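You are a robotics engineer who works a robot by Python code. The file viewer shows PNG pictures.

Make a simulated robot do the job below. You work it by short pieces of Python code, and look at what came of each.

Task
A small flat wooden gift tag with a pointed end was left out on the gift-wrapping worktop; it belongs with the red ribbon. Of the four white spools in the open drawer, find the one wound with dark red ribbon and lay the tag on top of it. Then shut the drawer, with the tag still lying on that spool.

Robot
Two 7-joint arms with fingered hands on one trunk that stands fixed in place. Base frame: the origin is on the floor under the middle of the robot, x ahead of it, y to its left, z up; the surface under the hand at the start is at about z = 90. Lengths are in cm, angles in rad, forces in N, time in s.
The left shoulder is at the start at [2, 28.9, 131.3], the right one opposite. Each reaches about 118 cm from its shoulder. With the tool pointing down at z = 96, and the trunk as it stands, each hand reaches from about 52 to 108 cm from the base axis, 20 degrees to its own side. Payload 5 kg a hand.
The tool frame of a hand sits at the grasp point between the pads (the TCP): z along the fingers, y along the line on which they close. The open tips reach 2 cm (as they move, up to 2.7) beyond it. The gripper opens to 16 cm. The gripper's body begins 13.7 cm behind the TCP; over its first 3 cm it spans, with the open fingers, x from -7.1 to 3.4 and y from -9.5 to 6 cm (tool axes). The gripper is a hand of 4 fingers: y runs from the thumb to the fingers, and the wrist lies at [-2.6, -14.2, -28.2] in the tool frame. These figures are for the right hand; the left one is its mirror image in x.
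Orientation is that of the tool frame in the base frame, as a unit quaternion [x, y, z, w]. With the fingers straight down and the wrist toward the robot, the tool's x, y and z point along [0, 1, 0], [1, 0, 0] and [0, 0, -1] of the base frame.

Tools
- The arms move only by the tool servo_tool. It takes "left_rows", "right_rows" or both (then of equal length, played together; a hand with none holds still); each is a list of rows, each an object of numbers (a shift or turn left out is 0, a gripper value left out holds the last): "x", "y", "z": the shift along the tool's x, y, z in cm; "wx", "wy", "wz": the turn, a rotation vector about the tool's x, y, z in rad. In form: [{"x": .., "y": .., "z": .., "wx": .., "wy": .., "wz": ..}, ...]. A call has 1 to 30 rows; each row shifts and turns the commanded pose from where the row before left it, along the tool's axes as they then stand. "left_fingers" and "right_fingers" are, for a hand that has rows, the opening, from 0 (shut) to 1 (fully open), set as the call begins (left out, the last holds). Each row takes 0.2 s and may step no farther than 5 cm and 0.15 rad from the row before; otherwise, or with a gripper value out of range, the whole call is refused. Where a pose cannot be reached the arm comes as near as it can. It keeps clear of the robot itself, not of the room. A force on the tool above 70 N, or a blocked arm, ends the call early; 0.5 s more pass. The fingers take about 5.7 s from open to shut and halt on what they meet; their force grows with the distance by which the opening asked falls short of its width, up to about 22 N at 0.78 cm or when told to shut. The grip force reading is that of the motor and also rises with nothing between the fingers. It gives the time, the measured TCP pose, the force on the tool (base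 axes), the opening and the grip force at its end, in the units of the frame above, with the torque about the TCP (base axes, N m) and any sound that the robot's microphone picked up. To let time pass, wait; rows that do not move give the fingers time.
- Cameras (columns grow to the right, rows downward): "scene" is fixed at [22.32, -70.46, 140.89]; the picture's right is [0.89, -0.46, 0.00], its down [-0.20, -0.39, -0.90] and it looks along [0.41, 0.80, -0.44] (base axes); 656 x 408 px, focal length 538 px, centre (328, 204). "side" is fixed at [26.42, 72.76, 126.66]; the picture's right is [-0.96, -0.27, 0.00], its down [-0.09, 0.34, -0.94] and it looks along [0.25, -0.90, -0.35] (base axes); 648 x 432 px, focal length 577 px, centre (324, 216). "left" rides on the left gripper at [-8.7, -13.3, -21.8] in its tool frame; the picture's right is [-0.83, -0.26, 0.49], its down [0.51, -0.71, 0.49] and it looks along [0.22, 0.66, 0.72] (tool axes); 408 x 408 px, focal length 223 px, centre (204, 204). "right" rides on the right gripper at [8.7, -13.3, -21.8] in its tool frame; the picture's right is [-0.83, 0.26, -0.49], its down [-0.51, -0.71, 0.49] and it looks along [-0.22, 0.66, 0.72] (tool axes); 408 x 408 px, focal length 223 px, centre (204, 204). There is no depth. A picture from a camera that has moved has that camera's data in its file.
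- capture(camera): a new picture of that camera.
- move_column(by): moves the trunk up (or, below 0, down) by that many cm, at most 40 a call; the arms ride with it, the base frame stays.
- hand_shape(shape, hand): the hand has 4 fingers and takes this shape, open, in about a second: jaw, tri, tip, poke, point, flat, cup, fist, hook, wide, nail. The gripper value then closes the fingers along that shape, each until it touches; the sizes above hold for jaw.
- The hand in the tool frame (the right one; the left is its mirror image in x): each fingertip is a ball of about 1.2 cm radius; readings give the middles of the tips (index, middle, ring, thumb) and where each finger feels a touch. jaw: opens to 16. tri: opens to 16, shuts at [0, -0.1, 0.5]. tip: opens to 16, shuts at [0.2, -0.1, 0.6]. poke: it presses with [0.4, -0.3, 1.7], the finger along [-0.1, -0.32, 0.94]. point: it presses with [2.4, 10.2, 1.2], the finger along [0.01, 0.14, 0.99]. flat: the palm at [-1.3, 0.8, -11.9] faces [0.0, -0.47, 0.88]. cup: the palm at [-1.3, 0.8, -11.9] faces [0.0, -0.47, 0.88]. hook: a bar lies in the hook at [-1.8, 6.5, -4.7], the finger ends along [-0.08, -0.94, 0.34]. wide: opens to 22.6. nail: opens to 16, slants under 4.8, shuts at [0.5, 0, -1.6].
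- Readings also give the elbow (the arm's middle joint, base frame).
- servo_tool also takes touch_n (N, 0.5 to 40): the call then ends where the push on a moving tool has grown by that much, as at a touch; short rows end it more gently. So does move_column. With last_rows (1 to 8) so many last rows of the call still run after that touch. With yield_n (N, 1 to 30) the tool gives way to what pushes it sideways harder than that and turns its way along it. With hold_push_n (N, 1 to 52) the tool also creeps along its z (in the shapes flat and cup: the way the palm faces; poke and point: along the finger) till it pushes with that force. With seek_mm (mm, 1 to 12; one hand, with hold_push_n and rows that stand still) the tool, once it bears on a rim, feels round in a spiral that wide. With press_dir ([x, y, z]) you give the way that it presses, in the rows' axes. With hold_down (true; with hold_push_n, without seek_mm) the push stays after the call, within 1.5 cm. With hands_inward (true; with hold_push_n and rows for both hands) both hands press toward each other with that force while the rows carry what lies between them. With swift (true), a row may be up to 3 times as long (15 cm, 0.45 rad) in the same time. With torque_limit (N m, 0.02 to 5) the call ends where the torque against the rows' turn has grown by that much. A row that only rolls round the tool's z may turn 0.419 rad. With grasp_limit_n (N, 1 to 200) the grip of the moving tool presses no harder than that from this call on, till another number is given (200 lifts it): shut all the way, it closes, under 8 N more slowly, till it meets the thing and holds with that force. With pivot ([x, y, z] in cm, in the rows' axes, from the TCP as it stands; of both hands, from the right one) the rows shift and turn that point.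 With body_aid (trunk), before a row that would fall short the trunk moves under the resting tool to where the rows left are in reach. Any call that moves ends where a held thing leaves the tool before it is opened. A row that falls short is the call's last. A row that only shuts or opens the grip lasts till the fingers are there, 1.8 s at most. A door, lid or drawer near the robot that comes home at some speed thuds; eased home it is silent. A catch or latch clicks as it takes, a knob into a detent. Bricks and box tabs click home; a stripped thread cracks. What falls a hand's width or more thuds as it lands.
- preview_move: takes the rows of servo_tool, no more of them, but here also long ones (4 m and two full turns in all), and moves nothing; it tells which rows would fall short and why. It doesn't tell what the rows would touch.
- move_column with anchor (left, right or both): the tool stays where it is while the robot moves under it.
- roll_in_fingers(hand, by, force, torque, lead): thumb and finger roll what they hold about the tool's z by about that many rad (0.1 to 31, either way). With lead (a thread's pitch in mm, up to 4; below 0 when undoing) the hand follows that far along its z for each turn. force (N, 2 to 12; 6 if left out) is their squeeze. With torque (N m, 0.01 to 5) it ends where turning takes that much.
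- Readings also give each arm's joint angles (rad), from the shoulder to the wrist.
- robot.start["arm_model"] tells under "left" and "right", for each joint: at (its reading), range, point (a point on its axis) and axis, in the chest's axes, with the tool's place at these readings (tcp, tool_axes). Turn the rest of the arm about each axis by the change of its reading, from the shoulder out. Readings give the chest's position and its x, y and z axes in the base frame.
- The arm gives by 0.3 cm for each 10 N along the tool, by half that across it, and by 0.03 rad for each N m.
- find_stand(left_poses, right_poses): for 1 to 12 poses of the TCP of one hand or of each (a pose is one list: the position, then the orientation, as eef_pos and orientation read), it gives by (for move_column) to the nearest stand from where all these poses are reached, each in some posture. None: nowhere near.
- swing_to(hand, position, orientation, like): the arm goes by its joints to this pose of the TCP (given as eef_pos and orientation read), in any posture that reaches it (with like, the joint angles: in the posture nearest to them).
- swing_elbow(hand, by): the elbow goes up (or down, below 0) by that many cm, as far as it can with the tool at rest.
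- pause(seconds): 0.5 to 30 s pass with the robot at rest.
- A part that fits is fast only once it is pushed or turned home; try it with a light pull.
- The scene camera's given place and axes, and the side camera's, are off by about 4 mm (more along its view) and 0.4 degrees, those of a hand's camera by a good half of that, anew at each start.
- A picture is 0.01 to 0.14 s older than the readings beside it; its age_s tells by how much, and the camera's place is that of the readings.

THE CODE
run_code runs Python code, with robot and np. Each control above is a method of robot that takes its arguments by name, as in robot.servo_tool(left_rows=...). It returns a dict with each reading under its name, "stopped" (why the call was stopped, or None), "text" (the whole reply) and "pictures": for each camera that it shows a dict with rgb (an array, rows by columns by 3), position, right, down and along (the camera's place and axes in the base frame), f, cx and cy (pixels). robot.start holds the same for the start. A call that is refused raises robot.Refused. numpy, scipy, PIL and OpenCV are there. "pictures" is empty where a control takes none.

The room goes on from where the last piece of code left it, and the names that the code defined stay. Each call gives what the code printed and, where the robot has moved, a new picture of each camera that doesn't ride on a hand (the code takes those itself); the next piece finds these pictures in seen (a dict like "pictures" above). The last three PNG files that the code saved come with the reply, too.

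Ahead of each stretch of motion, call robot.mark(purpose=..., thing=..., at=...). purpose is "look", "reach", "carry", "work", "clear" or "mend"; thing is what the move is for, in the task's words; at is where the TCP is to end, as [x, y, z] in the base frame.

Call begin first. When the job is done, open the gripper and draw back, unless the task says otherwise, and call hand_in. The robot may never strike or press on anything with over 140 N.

Request:
begin()

```text
The code runs in /workdir/runs/start0.
t: 0.0
left_eef_pos: [58.69, 28.22, 112.57]
left_orientation: [0.707, 0.707, -0.001, -0.001]
left_contact_force: [-1.0, 0.4, 0.0]
left_torque: [-0.03, 0.0, 0.0]
left_grip_width: 15.97
left_finger_force: 0.0
left_shape: jaw
left_fingertips: [[-1.08, 9.12, 0.48], [1.88, 9.19, 0.61], [4.79, 9.27, 0.04], [0.03, -9.3, 0.36]]
left_joint angles: [2.869, 0.038, -0.033, 2.271, -0.061, 0.054, 0.012]
left_elbow: [17.31, 30.75, 173.34]
right_eef_pos: [75.91, -34.76, 108.04]
right_orientation: [0.707, 0.707, -0.001, 0.0]
right_contact_force: [0.0, 0.6, -0.2]
right_torque: [-0.03, -0.04, -0.01]
right_grip_width: 15.99
right_finger_force: 0.1
right_shape: jaw
right_fingertips: [[1.07, 9.13, 0.53], [-1.91, 9.16, 0.59], [-4.75, 9.34, -0.02], [0.05, -9.38, 0.35]]
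right_joint angles: [2.519, 0.166, -0.044, 1.778, -0.072, -0.086, -0.101]
right_elbow: [30.39, -36.43, 165.22]
trunk travel left (down, up): [-31.5, 37.5]
chest position: [0.98, -0.09, 131.2]
chest axes: [[1.0, 0.0004, -0.007], [-0.0004, 1.0, 0.0005], [0.007, -0.0005, 1.0]]
at 0 s; pictures: scene, side
```

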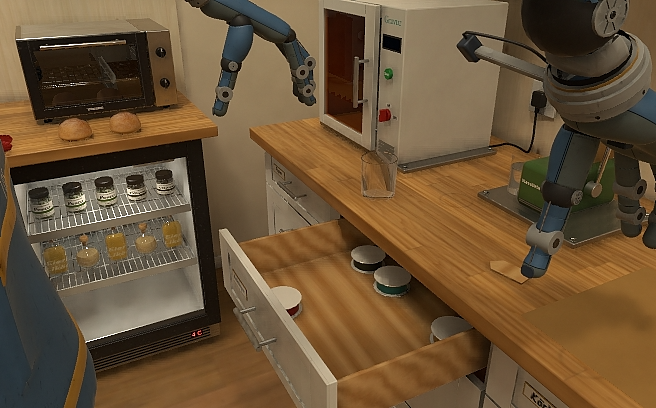

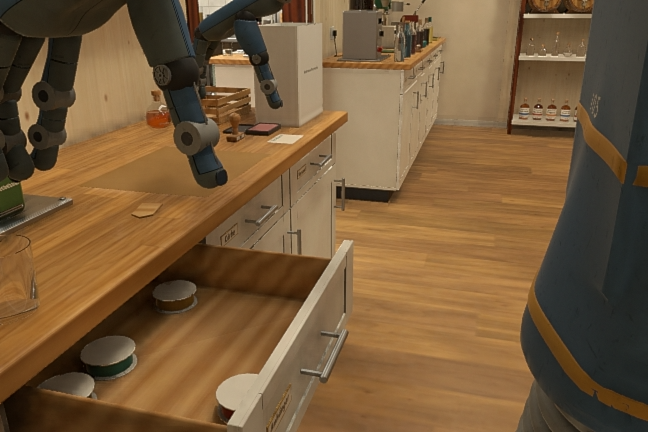

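```python
from PIL import Image
import cv2
print(robot.start.keys())
P={}
for c in ['scene','side','left','right']:
    r=robot.capture(camera=c)
    P[c]=r['pictures'][c]
    print(c,{k:v for k,v in P[c].items() if k!='rgb'})
def save(p,name,box=None,s=2):
    im=Image.fromarray(p['rgb'])
    if box: im=im.crop(box)
    im=im.resize((int(im.width*s),int(im.height*s)),Image.BICUBIC); im.save(name)
save(P['scene'],'scene.png');save(P['left'],'left.png');save(P['right'],'right.png')
print(robot.start['arm_model'])
```

```text
dict_keys(['stopped', 'text', 't', 'left_eef_pos', 'left_orientation', 'left_contact_force', 'left_torque', 'left_grip_width', 'left_finger_force', 'left_shape', 'left_fingertips', 'left_joint angles', 'left_elbow', 'right_eef_pos', 'right_orientation', 'right_contact_force', 'right_torque', 'right_grip_width', 'right_finger_force', 'right_shape', 'right_fingertips', 'right_joint angles', 'right_elbow', 'trunk travel left (down, up)', 'chest position', 'chest axes', 'pictures', 'arm_model'])
scene {'position': array([ 22.32, -70.46, 140.89]), 'right': array([ 0.887 , -0.4617,  0.    ]), 'down': array([-0.2028, -0.3896, -0.8984]), 'along': array([ 0.4148,  0.7969, -0.4392]), 'f': 538.2, 'cx': 328.0, 'cy': 204.0, 'age_s': 0.069}
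side {'position': array([ 26.42,  72.76, 126.66]), 'right': array([-0.9633, -0.2684,  0.    ]), 'down': array([-0.0938,  0.3366, -0.937 ]), 'along': array([ 0.2515, -0.9026, -0.3494]), 'f': 577.3, 'cx': 324.0, 'cy': 216.0, 'age_s': 0.095}
left {'position': array([ 45.46,  19.34, 134.57]), 'right': array([-0.2591, -0.8338, -0.4876]), 'down': array([-0.7109,  0.5063, -0.4881]), 'along': array([ 0.6538,  0.2201, -0.7239]), 'f': 222.9, 'cx': 204.0, 'cy': 204.0, 'age_s': 0.026}
right {'position': array([ 62.69, -26.05, 129.8 ]), 'right': array([ 0.2605, -0.8355,  0.4838]), 'down': array([-0.7099, -0.5054, -0.4904]), 'along': array([ 0.6543, -0.2157, -0.7248]), 'f': 222.9, 'cx': 204.0, 'cy': 204.0, 'age_s': 0.022}
{'left': {'at': [2.8695, 0.03787, -0.03281, 2.27032, -0.06126, 0.05323, 0.01152], 'range': [[-1.15192, 2.96706], [-0.40143, 2.56563], [-2.56563, 2.56563], [0.03491, 2.51327], [-2.86234, 2.86234], [-2.00713, 2.00713], [-3.00197, 3.00197]], 'point': [[1.08, 20.89, 0.09], [1.08, 28.97, 0.09], [4.6, 29.48, 13.02], [16.13, 30.79, 42.3], [26.5, 30.97, 33.41], [42.47, 30.98, 10.33], [45.84, 30.98, 5.98]], 'axis': [[0.0, -1.0, 0.0005], [-0.965, 0.0001, 0.2621], [-0.2619, -0.0383, -0.9643], [-0.0416, 0.9987, -0.0283], [-0.5691, -0.0004, 0.8223], [-0.0088, -0.9999, -0.0065], [-0.6121, 0.0002, 0.7908]], 'slides': [False, False, False, False, False, False, False], 'tcp': [57.08, 28.33, -17.68], 'tool_axes': [[-0.0004, 1.0, -0.0005], [0.9999, 0.0004, 0.0129], [0.0129, -0.0005, -0.9999]]}, 'right': {'at': [2.51903, 0.16633, -0.04381, 1.77849, -0.07208, -0.08482, -0.10036], 'range': [[-1.15192, 2.96706], [-0.40143, 2.56563], [-2.56563, 2.56563], [0.03491, 2.51327], [-2.86234, 2.86234], [-2.00713, 2.00713], [-3.00197, 3.00197]], 'point': [[1.08, -20.76, 0.11], [1.08, -28.84, 0.11],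 [8.72, -31.06, 10.92], [29.36, -36.38, 34.11], [40.81, -37.09, 26.69], [59.8, -37.32, 6.03], [63.17, -37.32, 1.68]], 'axis': [[0.0, -1.0, 0.0005], [0.8164, -0.0003, -0.5774], [0.5695, -0.1652, 0.8052], [0.1313, 0.9853, 0.1093], [0.6766, -0.0085, -0.7363], [-0.0788, -0.995, -0.061], [0.6121, 0.0, -0.7908]], 'slides': [False, False, False, False, False, False, False], 'tcp': [74.41, -34.69, -21.98], 'tool_axes': [[-0.0005, 1.0, -0.0004], [0.9999, 0.0005, 0.0129], [0.0129, -0.0004, -0.9999]]}}
at 0 s; pictures: scene.png, left.png, right.png
```

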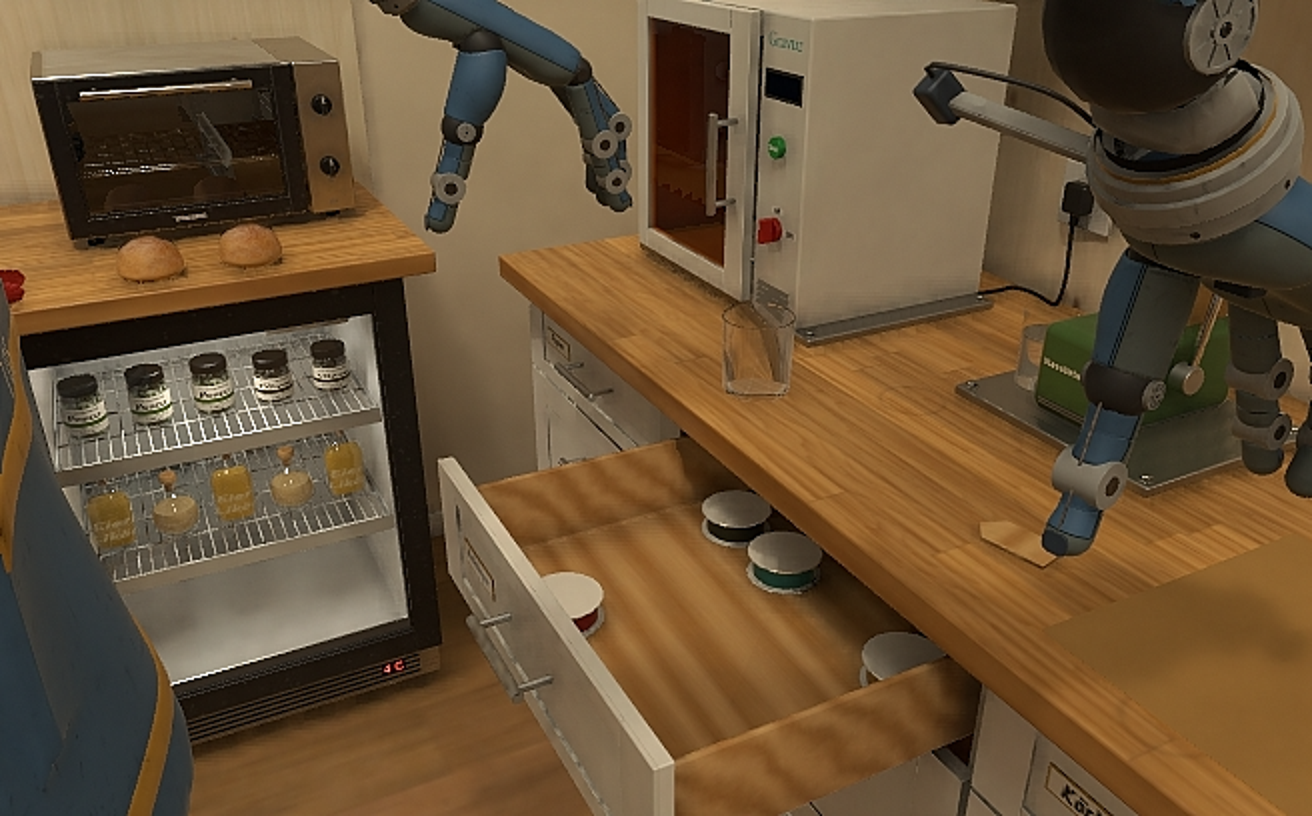

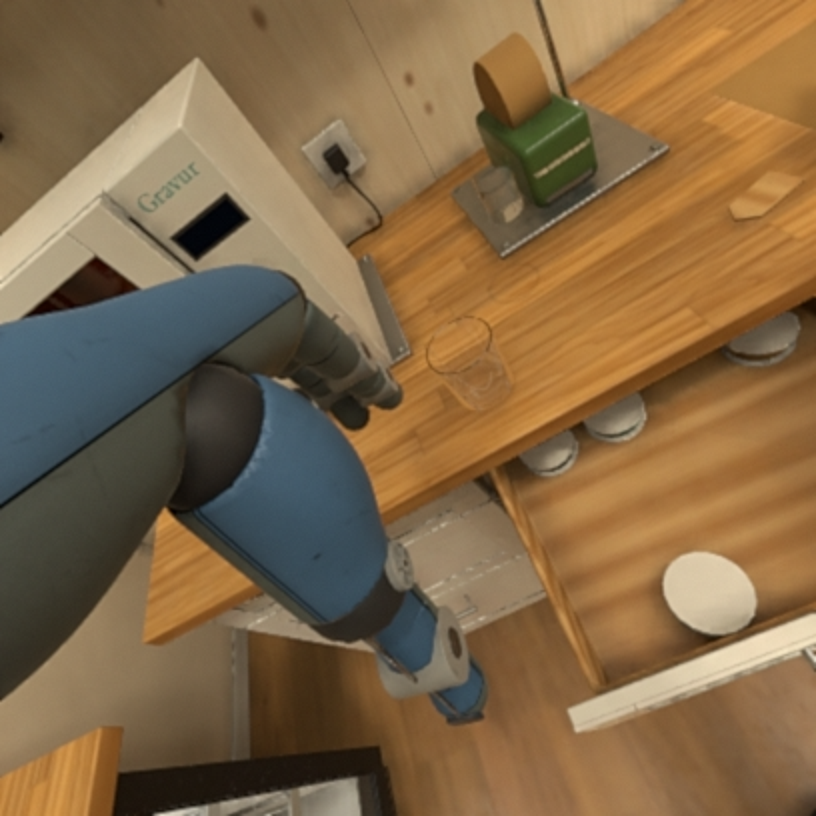

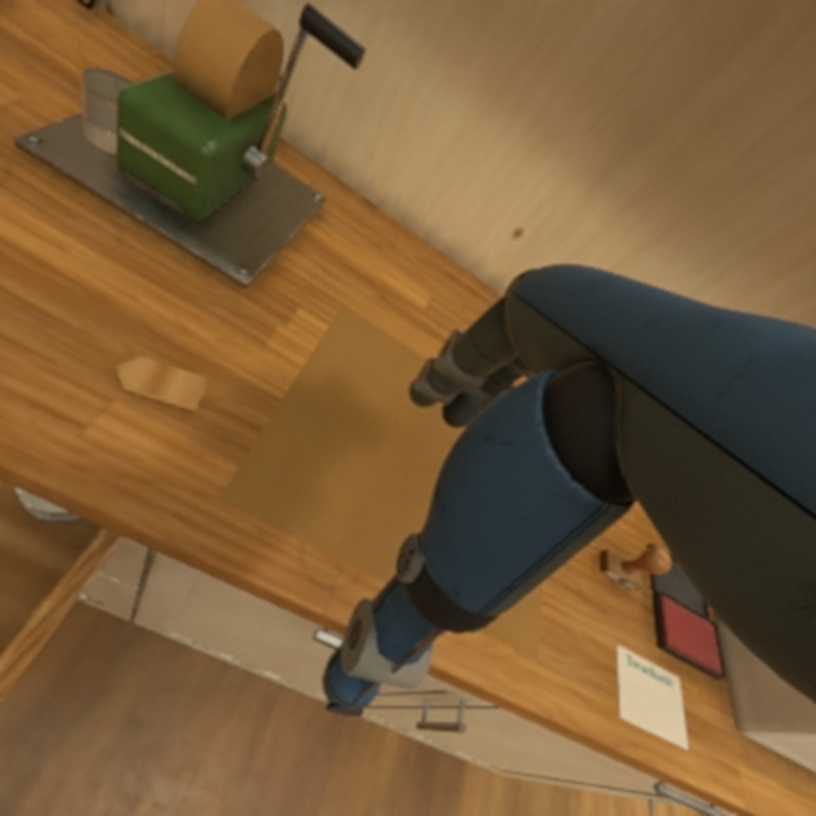

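```python
def crop(p,box,s):
    im=Image.fromarray(p['rgb']).crop(box)
    return im.resize((int(im.width*s),int(im.height*s)),Image.BICUBIC)
from PIL import ImageDraw
def gridcrop(p,box,s,step=10):
    im=crop(p,box,s); d=ImageDraw.Draw(im)
    for x in range((box[0]//step+1)*step,box[2],step):
        X=(x-box[0])*s; d.line([(X,0),(X,7)],fill=(0,255,255)); d.text((X+1,8),str(x),fill=(0,255,255))
    for y in range((box[1]//step+1)*step,box[3],step):
        Y=(y-box[1])*s; d.line([(0,Y),(7,Y)],fill=(0,255,255)); d.text((8,Y-4),str(y),fill=(0,255,255))
    return im
def mosaic(ims,name,cols=2):
    w=max(i.width for i in ims);h=max(i.height for i in ims)
    rows=(len(ims)+cols-1)//cols
    M=Image.new('RGB',(w*cols,h*rows))
    for k,i in enumerate(ims): M.paste(i,((k%cols)*w,(k//cols)*h))
    M.save(name)
mosaic([gridcrop(P['scene'],(480,245,540,295),10),gridcrop(P['side'],(115,185,175,235),10),gridcrop(P['left'],(348,72,408,122),10),gridcrop(P['right'],(50,165,110,215),10)],'tag.png')
save(P['side'],'side.png',(0,200,400,432),3.5)
save(P['scene'],'scene.png',(200,200,500,408),4.5)
```

```text
at 0 s; pictures: tag.png, side.png, scene.png
```

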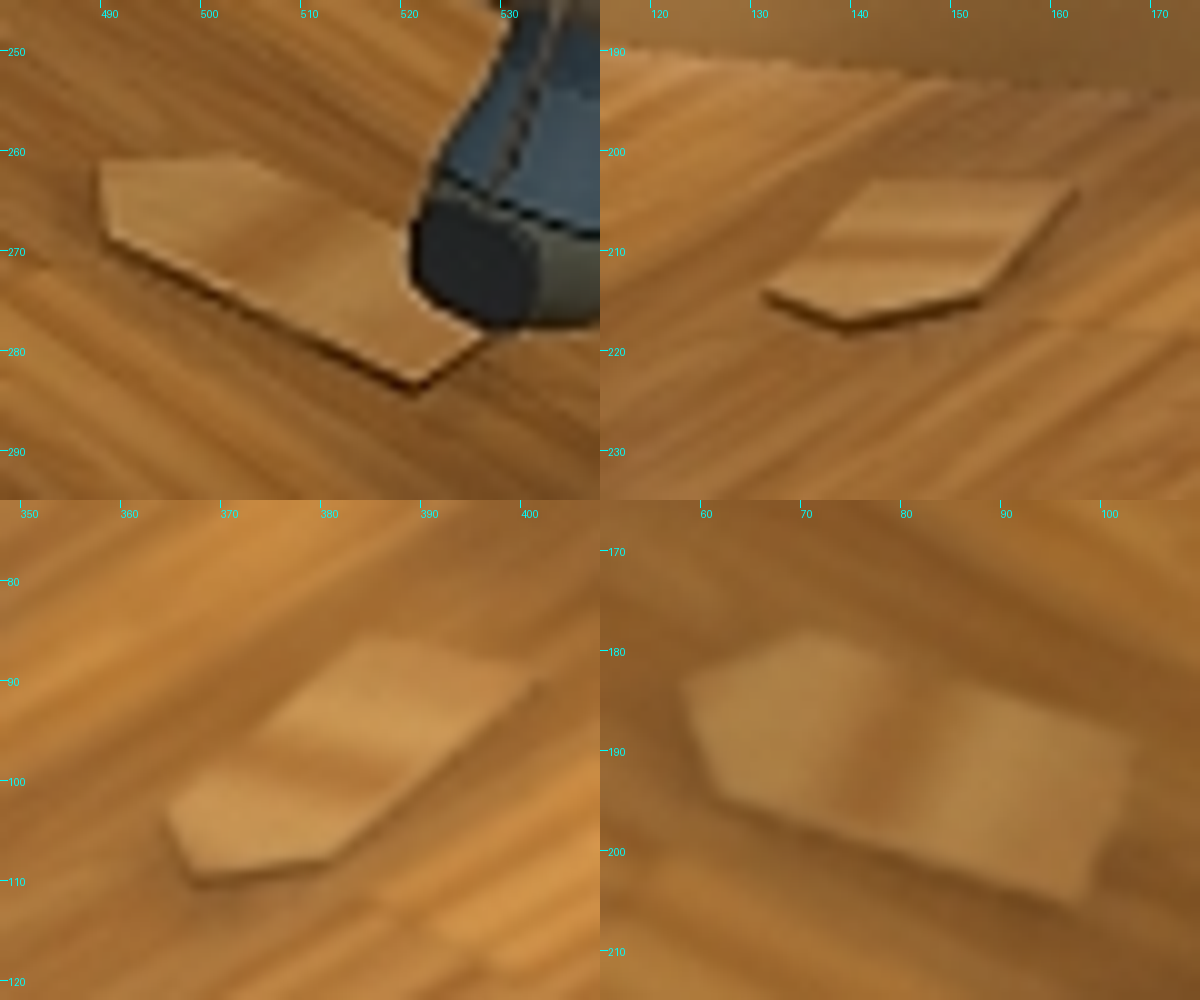

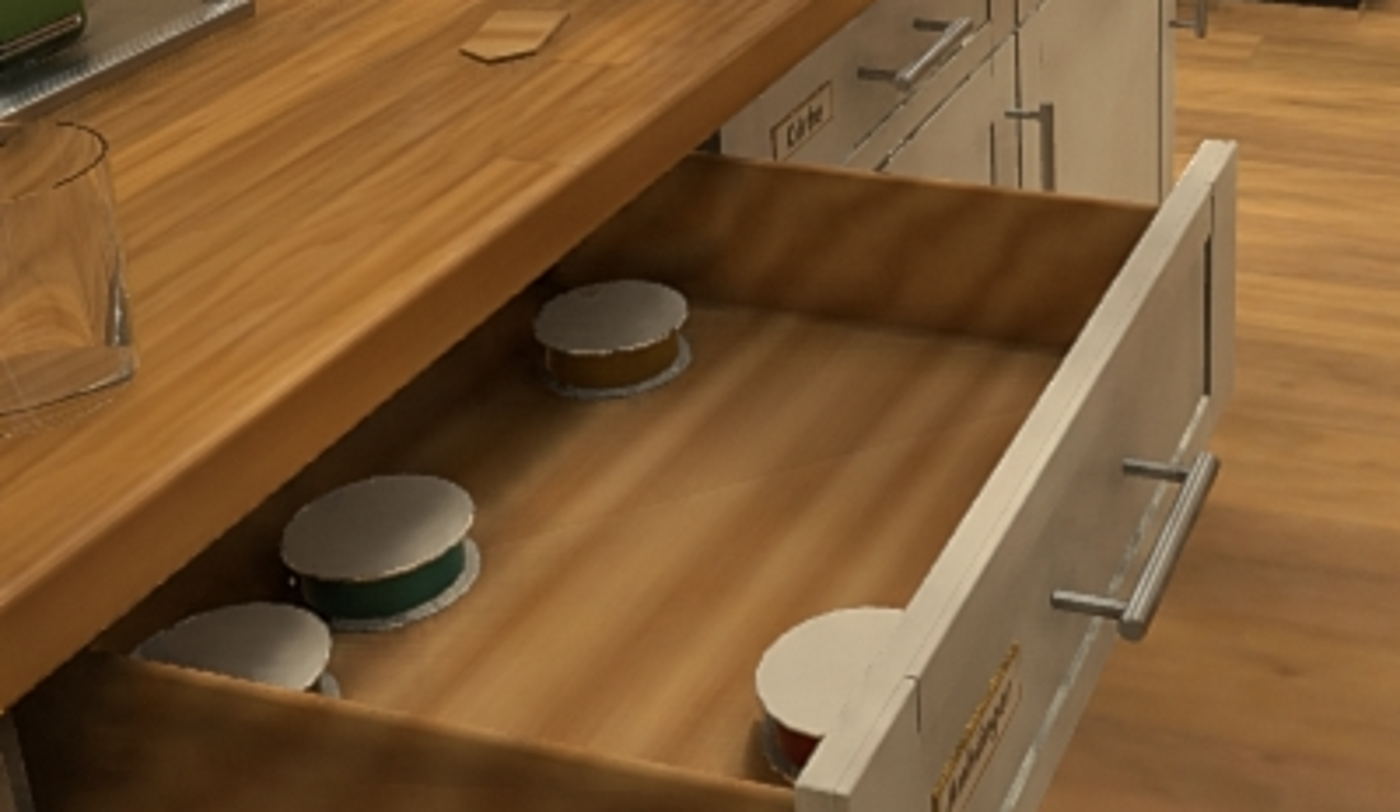

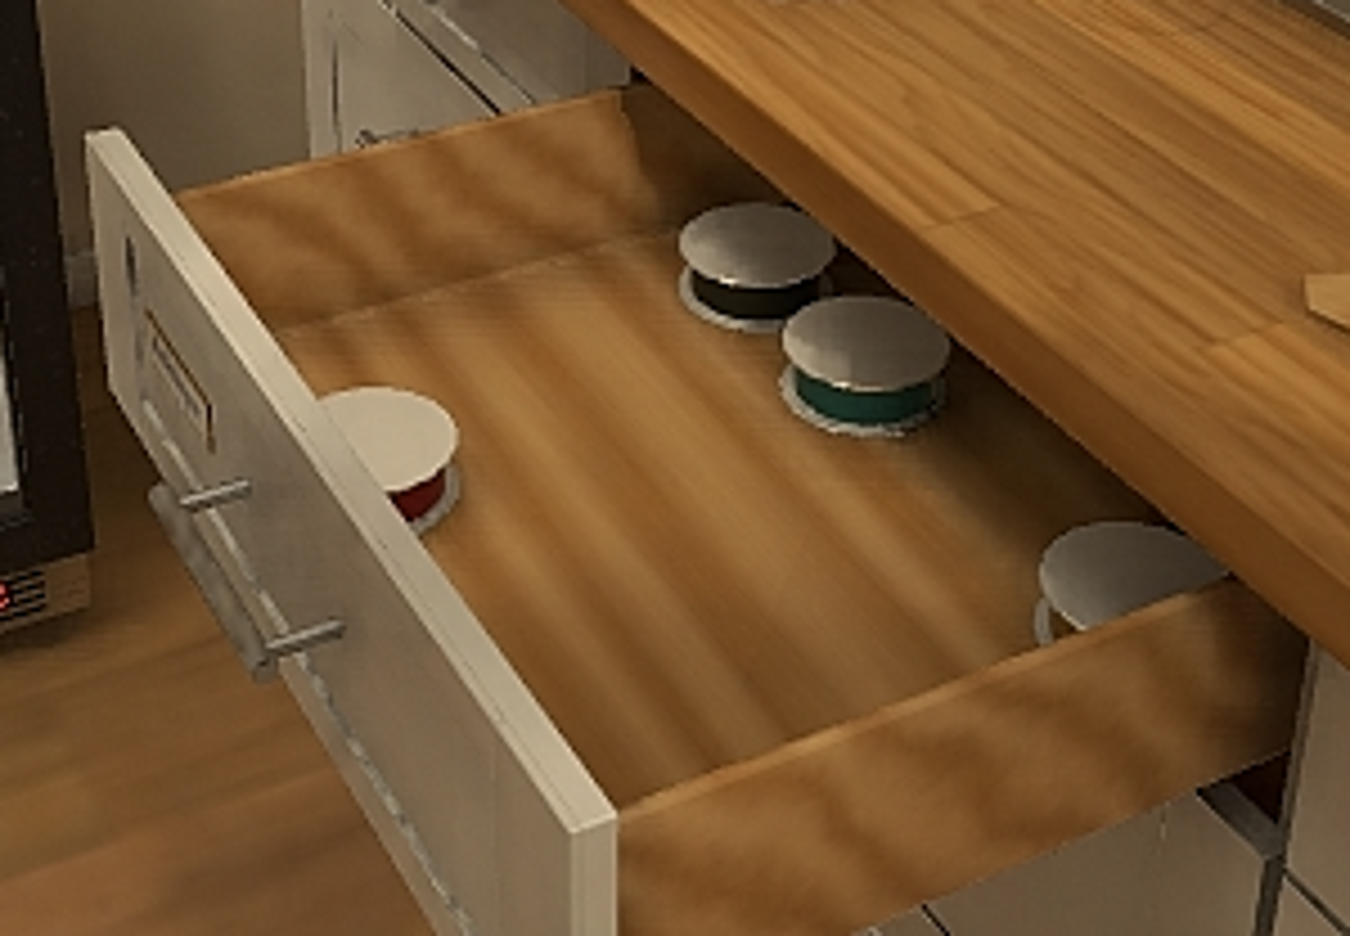

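```python
np.set_printoptions(precision=2,suppress=True)
def ray(p,uv):
    d=np.array(p['along'])+np.array(p['right'])*(uv[0]-p['cx'])/p['f']+np.array(p['down'])*(uv[1]-p['cy'])/p['f']
    return np.array(p['position'],float),d/np.linalg.norm(d)
def onz(p,uv,z):
    o,d=ray(p,uv); return o+d*(z-o[2])/d[2]
def onx(p,uv,x):
    o,d=ray(p,uv); return o+d*(x-o[0])/d[0]
def proj(p,X):
    v=np.array(X,float)-p['position']; a=v@p['along']
    return np.array([p['cx']+p['f']*(v@p['right'])/a,p['cy']+p['f']*(v@p['down'])/a]).T
def tri(obs):
    A=np.zeros((3,3));b=np.zeros(3)
    for p,uv in obs:
        o,d=ray(p,uv); M=np.eye(3)-np.outer(d,d); A+=M;b+=M@o
    X=np.linalg.solve(A,b)
    return X,[ (proj(p,X)-uv).round(1).tolist() for p,uv in obs]
T={'tip':dict(scene=(489.7,261.2),side=(139.7,217),left=(367.5,109),right=(58,183.3)),
'ns':dict(scene=(490.8,268.3),side=(153,213.8),left=(380.7,107.5),right=(62.2,194.5)),
'nb':dict(scene=(521.5,283.2),side=(162.7,203.3),left=(401.7,89.3),right=(98.2,205.3)),
'fb':dict(side=(142,202.8),left=(384.5,85.5),right=(103.4,188.7)),
'fs':dict(scene=(503.5,260.5),side=(131.3,213.8),left=(364.5,103),right=(70.7,178))}
for k,v in T.items():
    print(k,tri([(P[c],uv) for c,uv in v.items()]))
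    for c,uv in v.items(): print('   ',c,onz(P[c],uv,90.3))
mosaic([gridcrop(P['scene'],(255,275,315,330),10),gridcrop(P['side'],(205,365,275,432),8.5),gridcrop(P['left'],(325,268,385,328),10),gridcrop(P['side'],(295,320,355,390),8.5)],'spool.png')
mosaic([gridcrop(P['scene'],(210,220,270,280),10),gridcrop(P['scene'],(300,360,360,408),10),gridcrop(P['scene'],(225,295,285,355),10),gridcrop(P['side'],(310,230,370,290),10)],'dr.png')
gridcrop(P['left'],(230,200,408,390),6).save('left.png')
```

```text
tip (array([ 84.48, -11.6 ,  90.29]), [[-3.2, -1.0], [-1.5, 0.3], [0.2, -0.7], [3.0, 1.6]])
    scene [ 84.74 -12.1   90.3 ]
    side [ 84.31 -11.8   90.3 ]
    left [ 84.32 -11.44  90.3 ]
    right [ 84.48 -11.04  90.3 ]
ns (array([ 82.94, -13.44,  90.32]), [[-3.6, -0.9], [-1.6, 0.7], [0.4, -1.3], [3.1, 1.6]])
    scene [ 83.31 -13.93  90.3 ]
    side [ 82.9  -13.91  90.3 ]
    left [ 82.69 -13.16  90.3 ]
    right [ 82.95 -12.88  90.3 ]
nb (array([ 84.39, -19.19,  90.25]), [[-3.4, -0.8], [-1.8, 0.8], [0.7, -1.4], [2.3, 1.6]])
    scene [ 84.64 -19.68  90.3 ]
    side [ 84.23 -19.58  90.3 ]
    left [ 84.09 -18.8   90.3 ]
    right [ 84.41 -18.71  90.3 ]
fb (array([ 87.58, -17.69,  90.74]), [[-0.5, -0.1], [-0.3, -0.5], [-0.4, 1.0]])
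    side [ 88.21 -18.78  90.3 ]
    left [ 87.81 -17.97  90.3 ]
    right [ 88.12 -17.53  90.3 ]
fs (array([ 86.72, -12.5 ,  90.29]), [[-3.7, -1.0], [-1.2, 0.7], [-0.0, -1.1], [3.2, 1.6]])
    scene [ 87.06 -13.05  90.3 ]
    side [ 86.71 -12.85  90.3 ]
    left [ 86.39 -12.27  90.3 ]
    right [ 86.69 -11.9   90.3 ]
at 0 s; pictures: spool.png, dr.png, left.png
```

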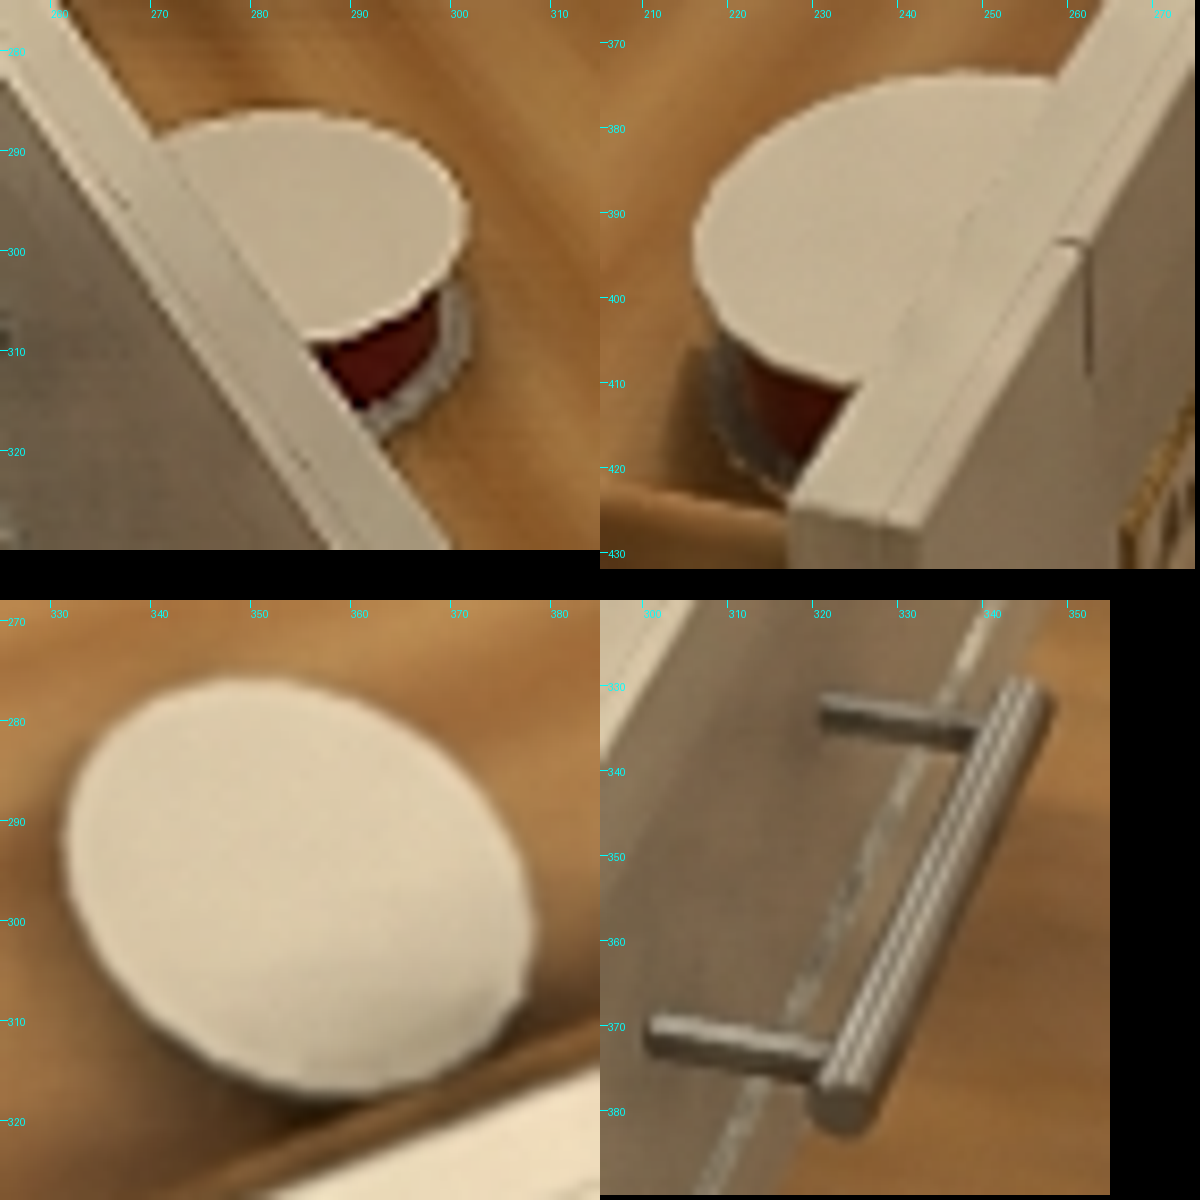

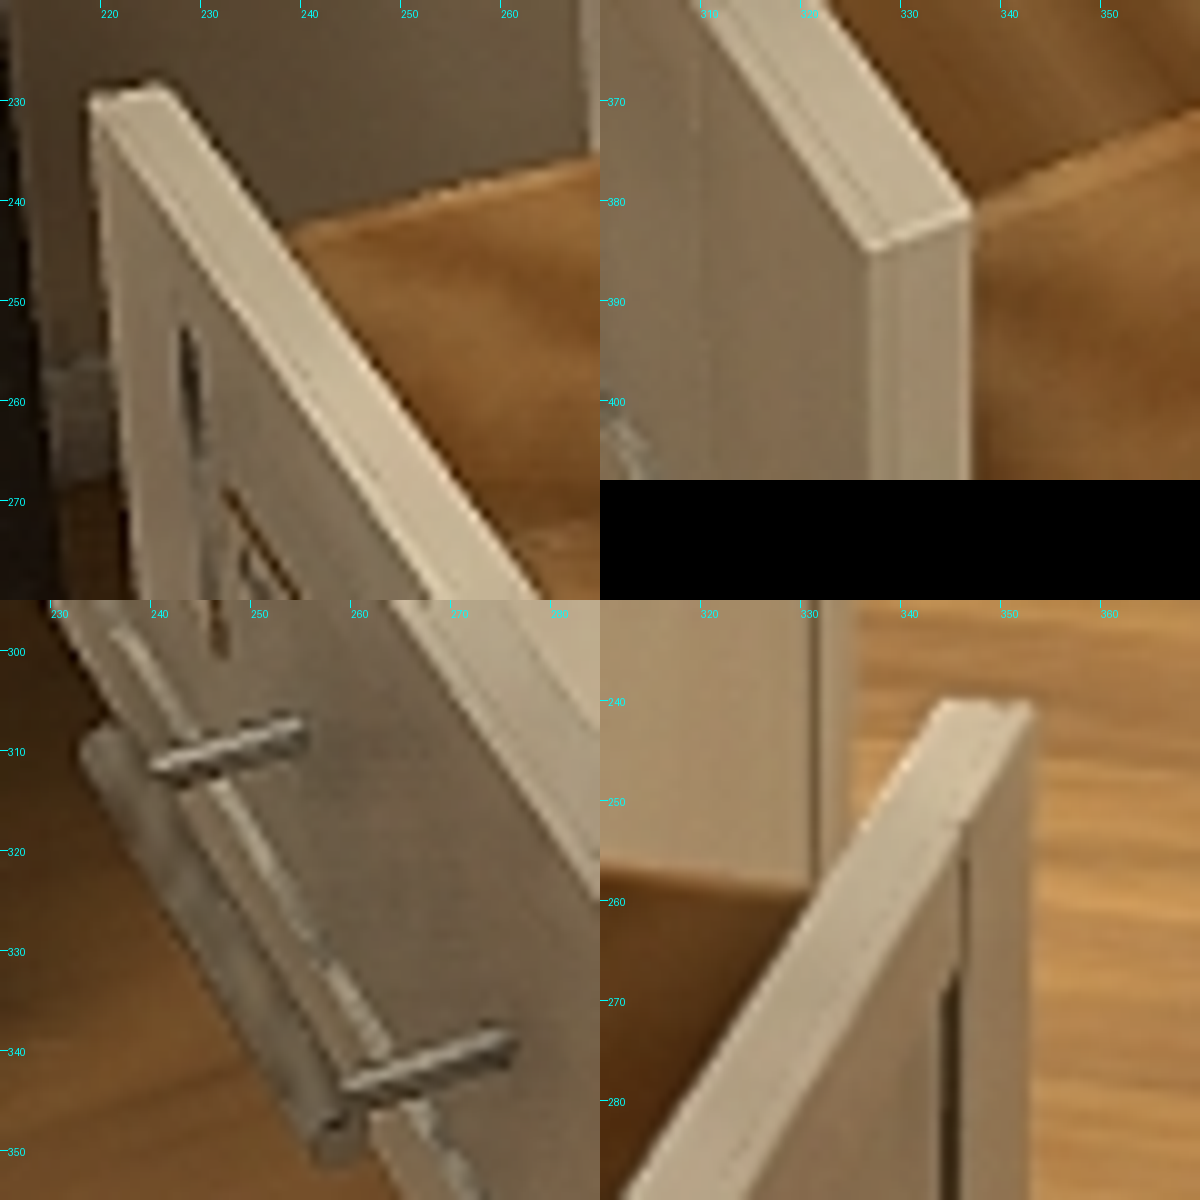

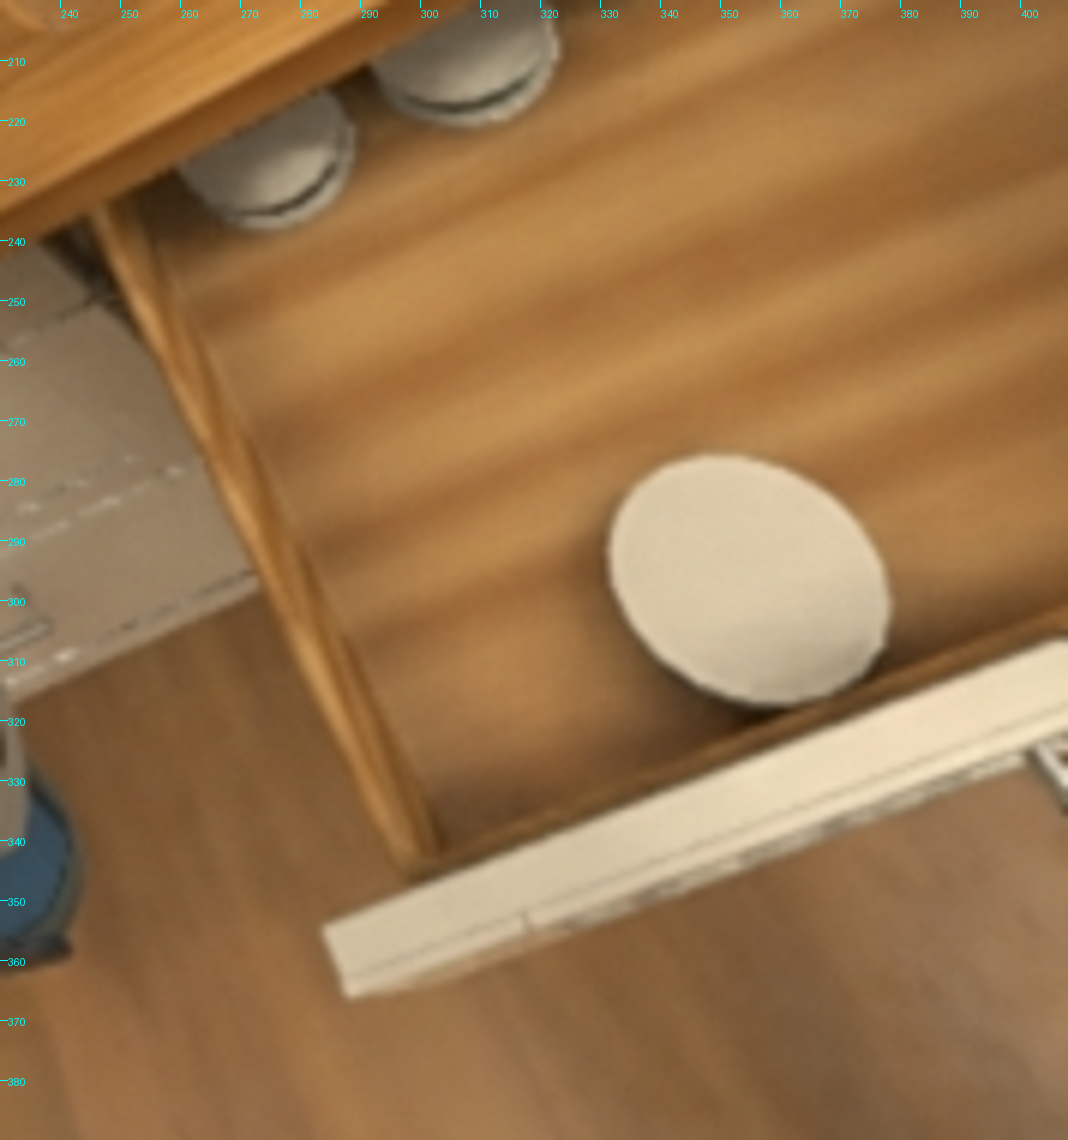

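```python
from scipy.optimize import least_squares
from scipy.spatial.transform import Rotation as Rot, Slerp
D={'fl_out':dict(scene=(218.8,229.6),side=(242.7,427),left=(288,366)),
'fl_in':dict(scene=(226.8,228.3),side=(227,424.5),left=(283.6,354.6)),
'fr_out':dict(scene=(327,385),side=(353.3,240.3)),
'fr_in':dict(scene=(337.2,381),side=(344,239.8)),
'postL':dict(scene=(255,308),side=(301,371),left=(402.5,324)),
'postR':dict(scene=(276,339.6),side=(321.3,332.7)),
'barL':dict(scene=(235.2,309.7),side=(323.5,379.8)),
'barR':dict(scene=(258.5,349.3),side=(345.3,331.3)),
}
for k,v in D.items():
    print(k,tri([(P[c],uv) for c,uv in v.items()]))
rim={'scene':[(270.5,288.7),(277,286.5),(284,285.8),(292,287),(298,290),(301.8,296),(299.5,302.5),(293,307.3),(286,309.2)],
'side':[(258,374.3),(248,373.3),(235,375),(225,379.5),(218.5,386),(216,393),(218,401),(225,407.5),(234,410.2)],
'left':[(350,275.7),(340,278),(333,285),(331.3,292),(334,303),(341,312),(350,316.7),(360,317.8),(370,315),(377,307.5),(378.4,301),(375.5,290),(368,281),(358,276.6)]}
def res(v):
    r=[]
    for c,pts in rim.items():
        for uv in pts:
            q=onz(P[c],uv,v[2]); r.append(np.hypot(q[0]-v[0],q[1]-v[1])-v[3])
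    return r
s=least_squares(res,[55,10,78,4]);print(s.x,np.std(s.fun))
for c,pts in rim.items():
    Q=np.array([onz(P[c],uv,s.x[2]) for uv in pts])
    t=least_squares(lambda v:np.hypot(Q[:,0]-v[0],Q[:,1]-v[1])-v[2],[s.x[0],s.x[1],4]);print(c,t.x,np.std(t.fun))
# worktop edge
for uv in [(250,130),(340,199),(500,327)]: print(onz(P['scene'],uv,90))
print('glass',onz(P['scene'],(378,192),90),onz(P['left'],(242,192),90))
print('plate',onz(P['left'],(252,128),90.5),onz(P['left'],(334,74),90.5))
```

```text
fl_out (array([47.38, 29.42, 85.99]), [[-3.5, -0.5], [-3.0, 1.3], [1.3, -3.7]])
fl_in (array([49.11, 29.37, 85.87]), [[-3.5, -0.4], [-2.7, 1.3], [1.1, -3.7]])
fr_out (array([ 47.43, -21.4 ,  86.2 ]), [[-1.8, 1.4], [-1.5, -0.8]])
fr_in (array([ 49.1 , -21.31,  86.13]), [[-1.5, 1.3], [-1.3, -0.7]])
postL (array([47.56,  9.2 , 78.83]), [[-3.5, 0.2], [-1.0, 0.9], [-0.4, -3.8]])
postR (array([47.83, -1.36, 78.88]), [[-1.7, 1.2], [-2.1, -1.1]])
barL (array([44.31,  9.96, 78.89]), [[-1.6, 1.0], [-2.3, -1.1]])
barR (array([44.26, -2.42, 79.05]), [[-1.6, 1.1], [-1.9, -0.9]])
[54.31 12.8  76.68  4.18] 0.37093226130574836
scene [55.1 12.5  4. ] 0.025570889382169833
side [54.37 12.48  4.04] 0.04816301943740853
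left [54.11 13.28  4.12] 0.08890326129968527
[72.96 77.43 90.  ]
[73.87 22.88 90.  ]
[ 73.79 -26.22  90.  ]
glass [83.23 22.14 90.  ] [82.45 22.23 90.  ]
plate [101.37  10.55  90.5 ] [101.33 -14.86  90.5 ]
at 0 s; pictures: none, as the robot has not moved
```

```python
def adj(p,v):
    q=dict(p); B=np.array([p['right'],p['down'],p['along']]).T
    B2=B@Rot.from_rotvec(v[3:]).as_matrix()
    q['position']=p['position']+B@v[:3]; q['right'],q['down'],q['along']=B2.T
    return q
cams=['scene','side','left','right']
OB={**T,**D}
names=list(OB)
X0=np.array([tri([(P[c],uv) for c,uv in OB[k].items()])[0] for k in names])
def ba(v):
    C={c:adj(P[c],v[6*i:6*i+6]) for i,c in enumerate(cams)}
    r=[]
    for i,c in enumerate(cams):
        k=1 if i<2 else .6
        r+=list(v[6*i:6*i+3]/(np.array([.25,.25,.4])*k))+list(v[6*i+3:6*i+6]/(np.radians(.25)*k))
    sp=v[24:28]; X=v[28:].reshape(-1,3)
    for k,x in zip(names,X):
        for c,uv in OB[k].items(): r+=list((proj(C[c],x)-uv)/.5)
        if k in T: r.append((x[2]-90.3)/.15)
    for c,pts in rim.items():
        for uv in pts:
            q=onz(C[c],uv,sp[2]); r.append((np.hypot(q[0]-sp[0],q[1]-sp[1])-sp[3])/.12)
    return r
S=least_squares(ba,np.r_[np.zeros(24),s.x,X0.ravel()])
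print(S.cost,len(S.fun)); 
for i,c in enumerate(cams): print(c,S.x[6*i:6*i+3],np.degrees(S.x[6*i+3:6*i+6]))
print('spool',S.x[24:28]); XX=dict(zip(names,S.x[28:].reshape(-1,3)))
for k in names: print(k,XX[k])
CAL={c:S.x[6*i:6*i+6] for i,c in enumerate(cams)}
def taginfo(X):
    poly=np.array([X[k][:2] for k in ['tip','ns','nb','fb','fs']])
    x,y=poly.T; x1,y1=np.roll(x,-1),np.roll(y,-1); cr=x*y1-x1*y; A=cr.sum()/2
    c=np.array([((x+x1)*cr).sum(),((y+y1)*cr).sum()])/(6*A)
    d=(poly[1]-poly[2])+(poly[4]-poly[3]); d/=np.linalg.norm(d); n=np.array([d[1],-d[0]])
    return c,np.degrees(np.arctan2(n[1],n[0])),(poly-c)@d,(poly-c)@n
print(taginfo(XX))
def Rdown(yaw):
    return Rot.from_euler('z',yaw,degrees=True)*Rot.from_matrix(np.array([[0,1,0],[1,0,0],[0,0,-1]]).T)
def rows_from(p0,R0,poses):
    rows=[];p,R=np.array(p0,float),R0
    for q,Q in poses:
        d=R.inv().apply(np.array(q)-p); w=(R.inv()*Q).as_rotvec()
        rows.append(dict(x=float(d[0]),y=float(d[1]),z=float(d[2]),wx=float(w[0]),wy=float(w[1]),wz=float(w[2])))
        p,R=np.array(q,float),Q
    return rows
last=robot.start
def pose(h='right'): return np.array(last[h+'_eef_pos'],float),Rot.from_quat(last[h+'_orientation'])
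r=robot.preview_move(right_rows=rows_from(*pose(),[([85.6,-15.8,96],Rdown(14)),([85.6,-15.8,92],Rdown(14)),([85.6,-15.8,98],Rdown(14)),([56,12.8,94],Rdown(90)),([55.3,12.8,78.5],Rdown(90))]))
print(r['text'])
```

```text
17.51428677814578 137
scene [-0.23 -0.06 -0.07] [ 0.16 -0.4   0.02]
side [-0.11 -0.05 -0.38] [-0.12 -0.08 -0.11]
left [ 0.05 -0.03  0.27] [ 0.03 -0.05 -0.11]
right [0.02 0.08 0.08] [-0.07  0.03 -0.01]
spool [54.29 13.25 76.89  4.06]
tip [ 84.38 -11.21  90.3 ]
ns [ 82.86 -13.05  90.32]
nb [ 84.31 -18.79  90.26]
fb [ 87.96 -17.73  90.38]
fs [ 86.63 -12.11  90.3 ]
fl_out [47.16 29.76 86.18]
fl_in [48.88 29.73 86.07]
fr_out [ 47.24 -20.6   86.2 ]
fr_in [ 48.91 -20.5   86.12]
postL [47.39  9.62 79.03]
postR [47.51 -0.5  79.  ]
barL [43.93 10.81 79.09]
barR [43.94 -1.6  79.17]
(array([ 85.34, -15.05]), np.float64(13.783534313429138), array([ 3.96,  2.53, -3.39, -3.23,  2.56]), array([-0.02, -1.94, -1.89,  1.91,  1.95]))
every row is in reach
right fingertips at the last pose, as now bent (base frame): [[54.1, 22.0, 78.2], [57.1, 22.1, 78.2], [60.0, 22.2, 78.8], [55.2, 3.6, 78.4]]
at 0 s; pictures: scene, side
```

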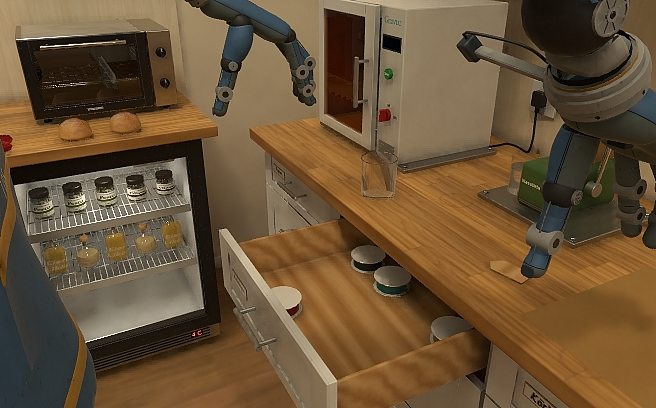

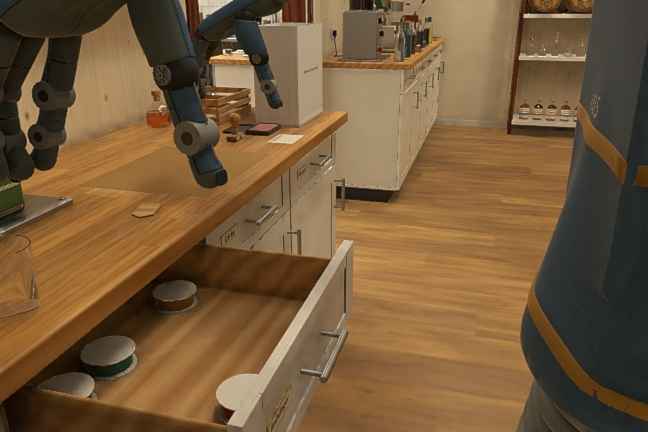

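```python
def ease(n):
    t=np.arange(1,n+1)/n; return t*t*(3-2*t)
def line(p0,R0,p1,R1,n,e=True):
    s=ease(n) if e else np.arange(1,n+1)/n
    sl=Slerp([0,1],Rot.concatenate([R0,R1]))
    return [(np.array(p0)+(np.array(p1)-p0)*u,sl(min(u,1))) for u in s]
def show(r,h='right'):
    print('stopped',r['stopped'])
    print('\n'.join(l for l in r['text'].split('\n') if not l.startswith('left' if h=='right' else 'right')))
tagc=np.array([85.34,-15.05]); Rg=Rdown(13.8)
pre=np.r_[tagc,95.0]-Rg.apply([0.5,0,0])
robot.mark(purpose='reach',thing='wooden gift tag',at=[float(pre[0]),float(pre[1]),91.7])
last=robot.hand_shape(shape='nail',hand='right'); show(last)
p0,R0=pose()
last=robot.servo_tool(right_rows=rows_from(p0,R0,line(p0,R0,pre,Rg,18)),right_fingers=0.3); show(last)
Q={c:robot.capture(camera=c)['pictures'][c] for c in cams}
save(Q['right'],'right.png',s=2.5);save(Q['left'],'left.png')
```

```text
stopped None
t: 0.9
right_eef_pos: [75.92, -34.9, 108.08]
right_orientation: [0.707, 0.707, -0.001, 0.0]
right_contact_force: [-0.3, -0.1, 0.1]
right_torque: [-0.02, -0.01, 0.0]
right_grip_width: 16.02
right_finger_force: 0.1
right_shape: nail
right_fingertips: [[0.02, 9.2, 0.4], [-1.56, -0.53, -6.54], [-4.43, -1.18, -8.4], [0.05, -9.38, 0.35]]
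right_joint angles: [2.52, 0.164, -0.044, 1.778, -0.072, -0.087, -0.099]
right_elbow: [30.48, -36.35, 165.12]
trunk travel left (down, up): [-31.5, 37.5]
chest position: [0.93, -0.09, 131.2]
chest axes: [[1.0, 0.0, -0.0068], [0.0, 1.0, 0.0005], [0.0068, -0.0005, 1.0]]
stopped None
t: 5.9
right_eef_pos: [85.47, -15.53, 95.22]
right_orientation: [0.616, 0.788, 0.0, 0.0]
right_contact_force: [-0.3, -0.5, 0.0]
right_torque: [0.02, 0.01, -0.01]
right_grip_width: 4.85
right_finger_force: 0.0
right_shape: nail
right_fingertips: [[0.33, 3.7, -1.67], [-1.66, -0.59, -7.36], [-4.51, -1.14, -8.7], [0.26, -3.82, -1.67]]
right_joint angles: [2.135, -0.014, 0.154, 1.408, -0.082, -0.086, -0.112]
right_elbow: [41.61, -27.67, 152.74]
right joints allow a turn about the tool's z of: [0.349, -1.222]
trunk travel left (down, up): [-31.5, 37.5]
chest position: [0.87, 0.05, 131.24]
chest axes: [[1.0, 0.0, -0.0077], [0.0, 1.0, -0.0005], [0.0077, 0.0005, 1.0]]
at 6 s; pictures: scene, side, right.png, left.png
```

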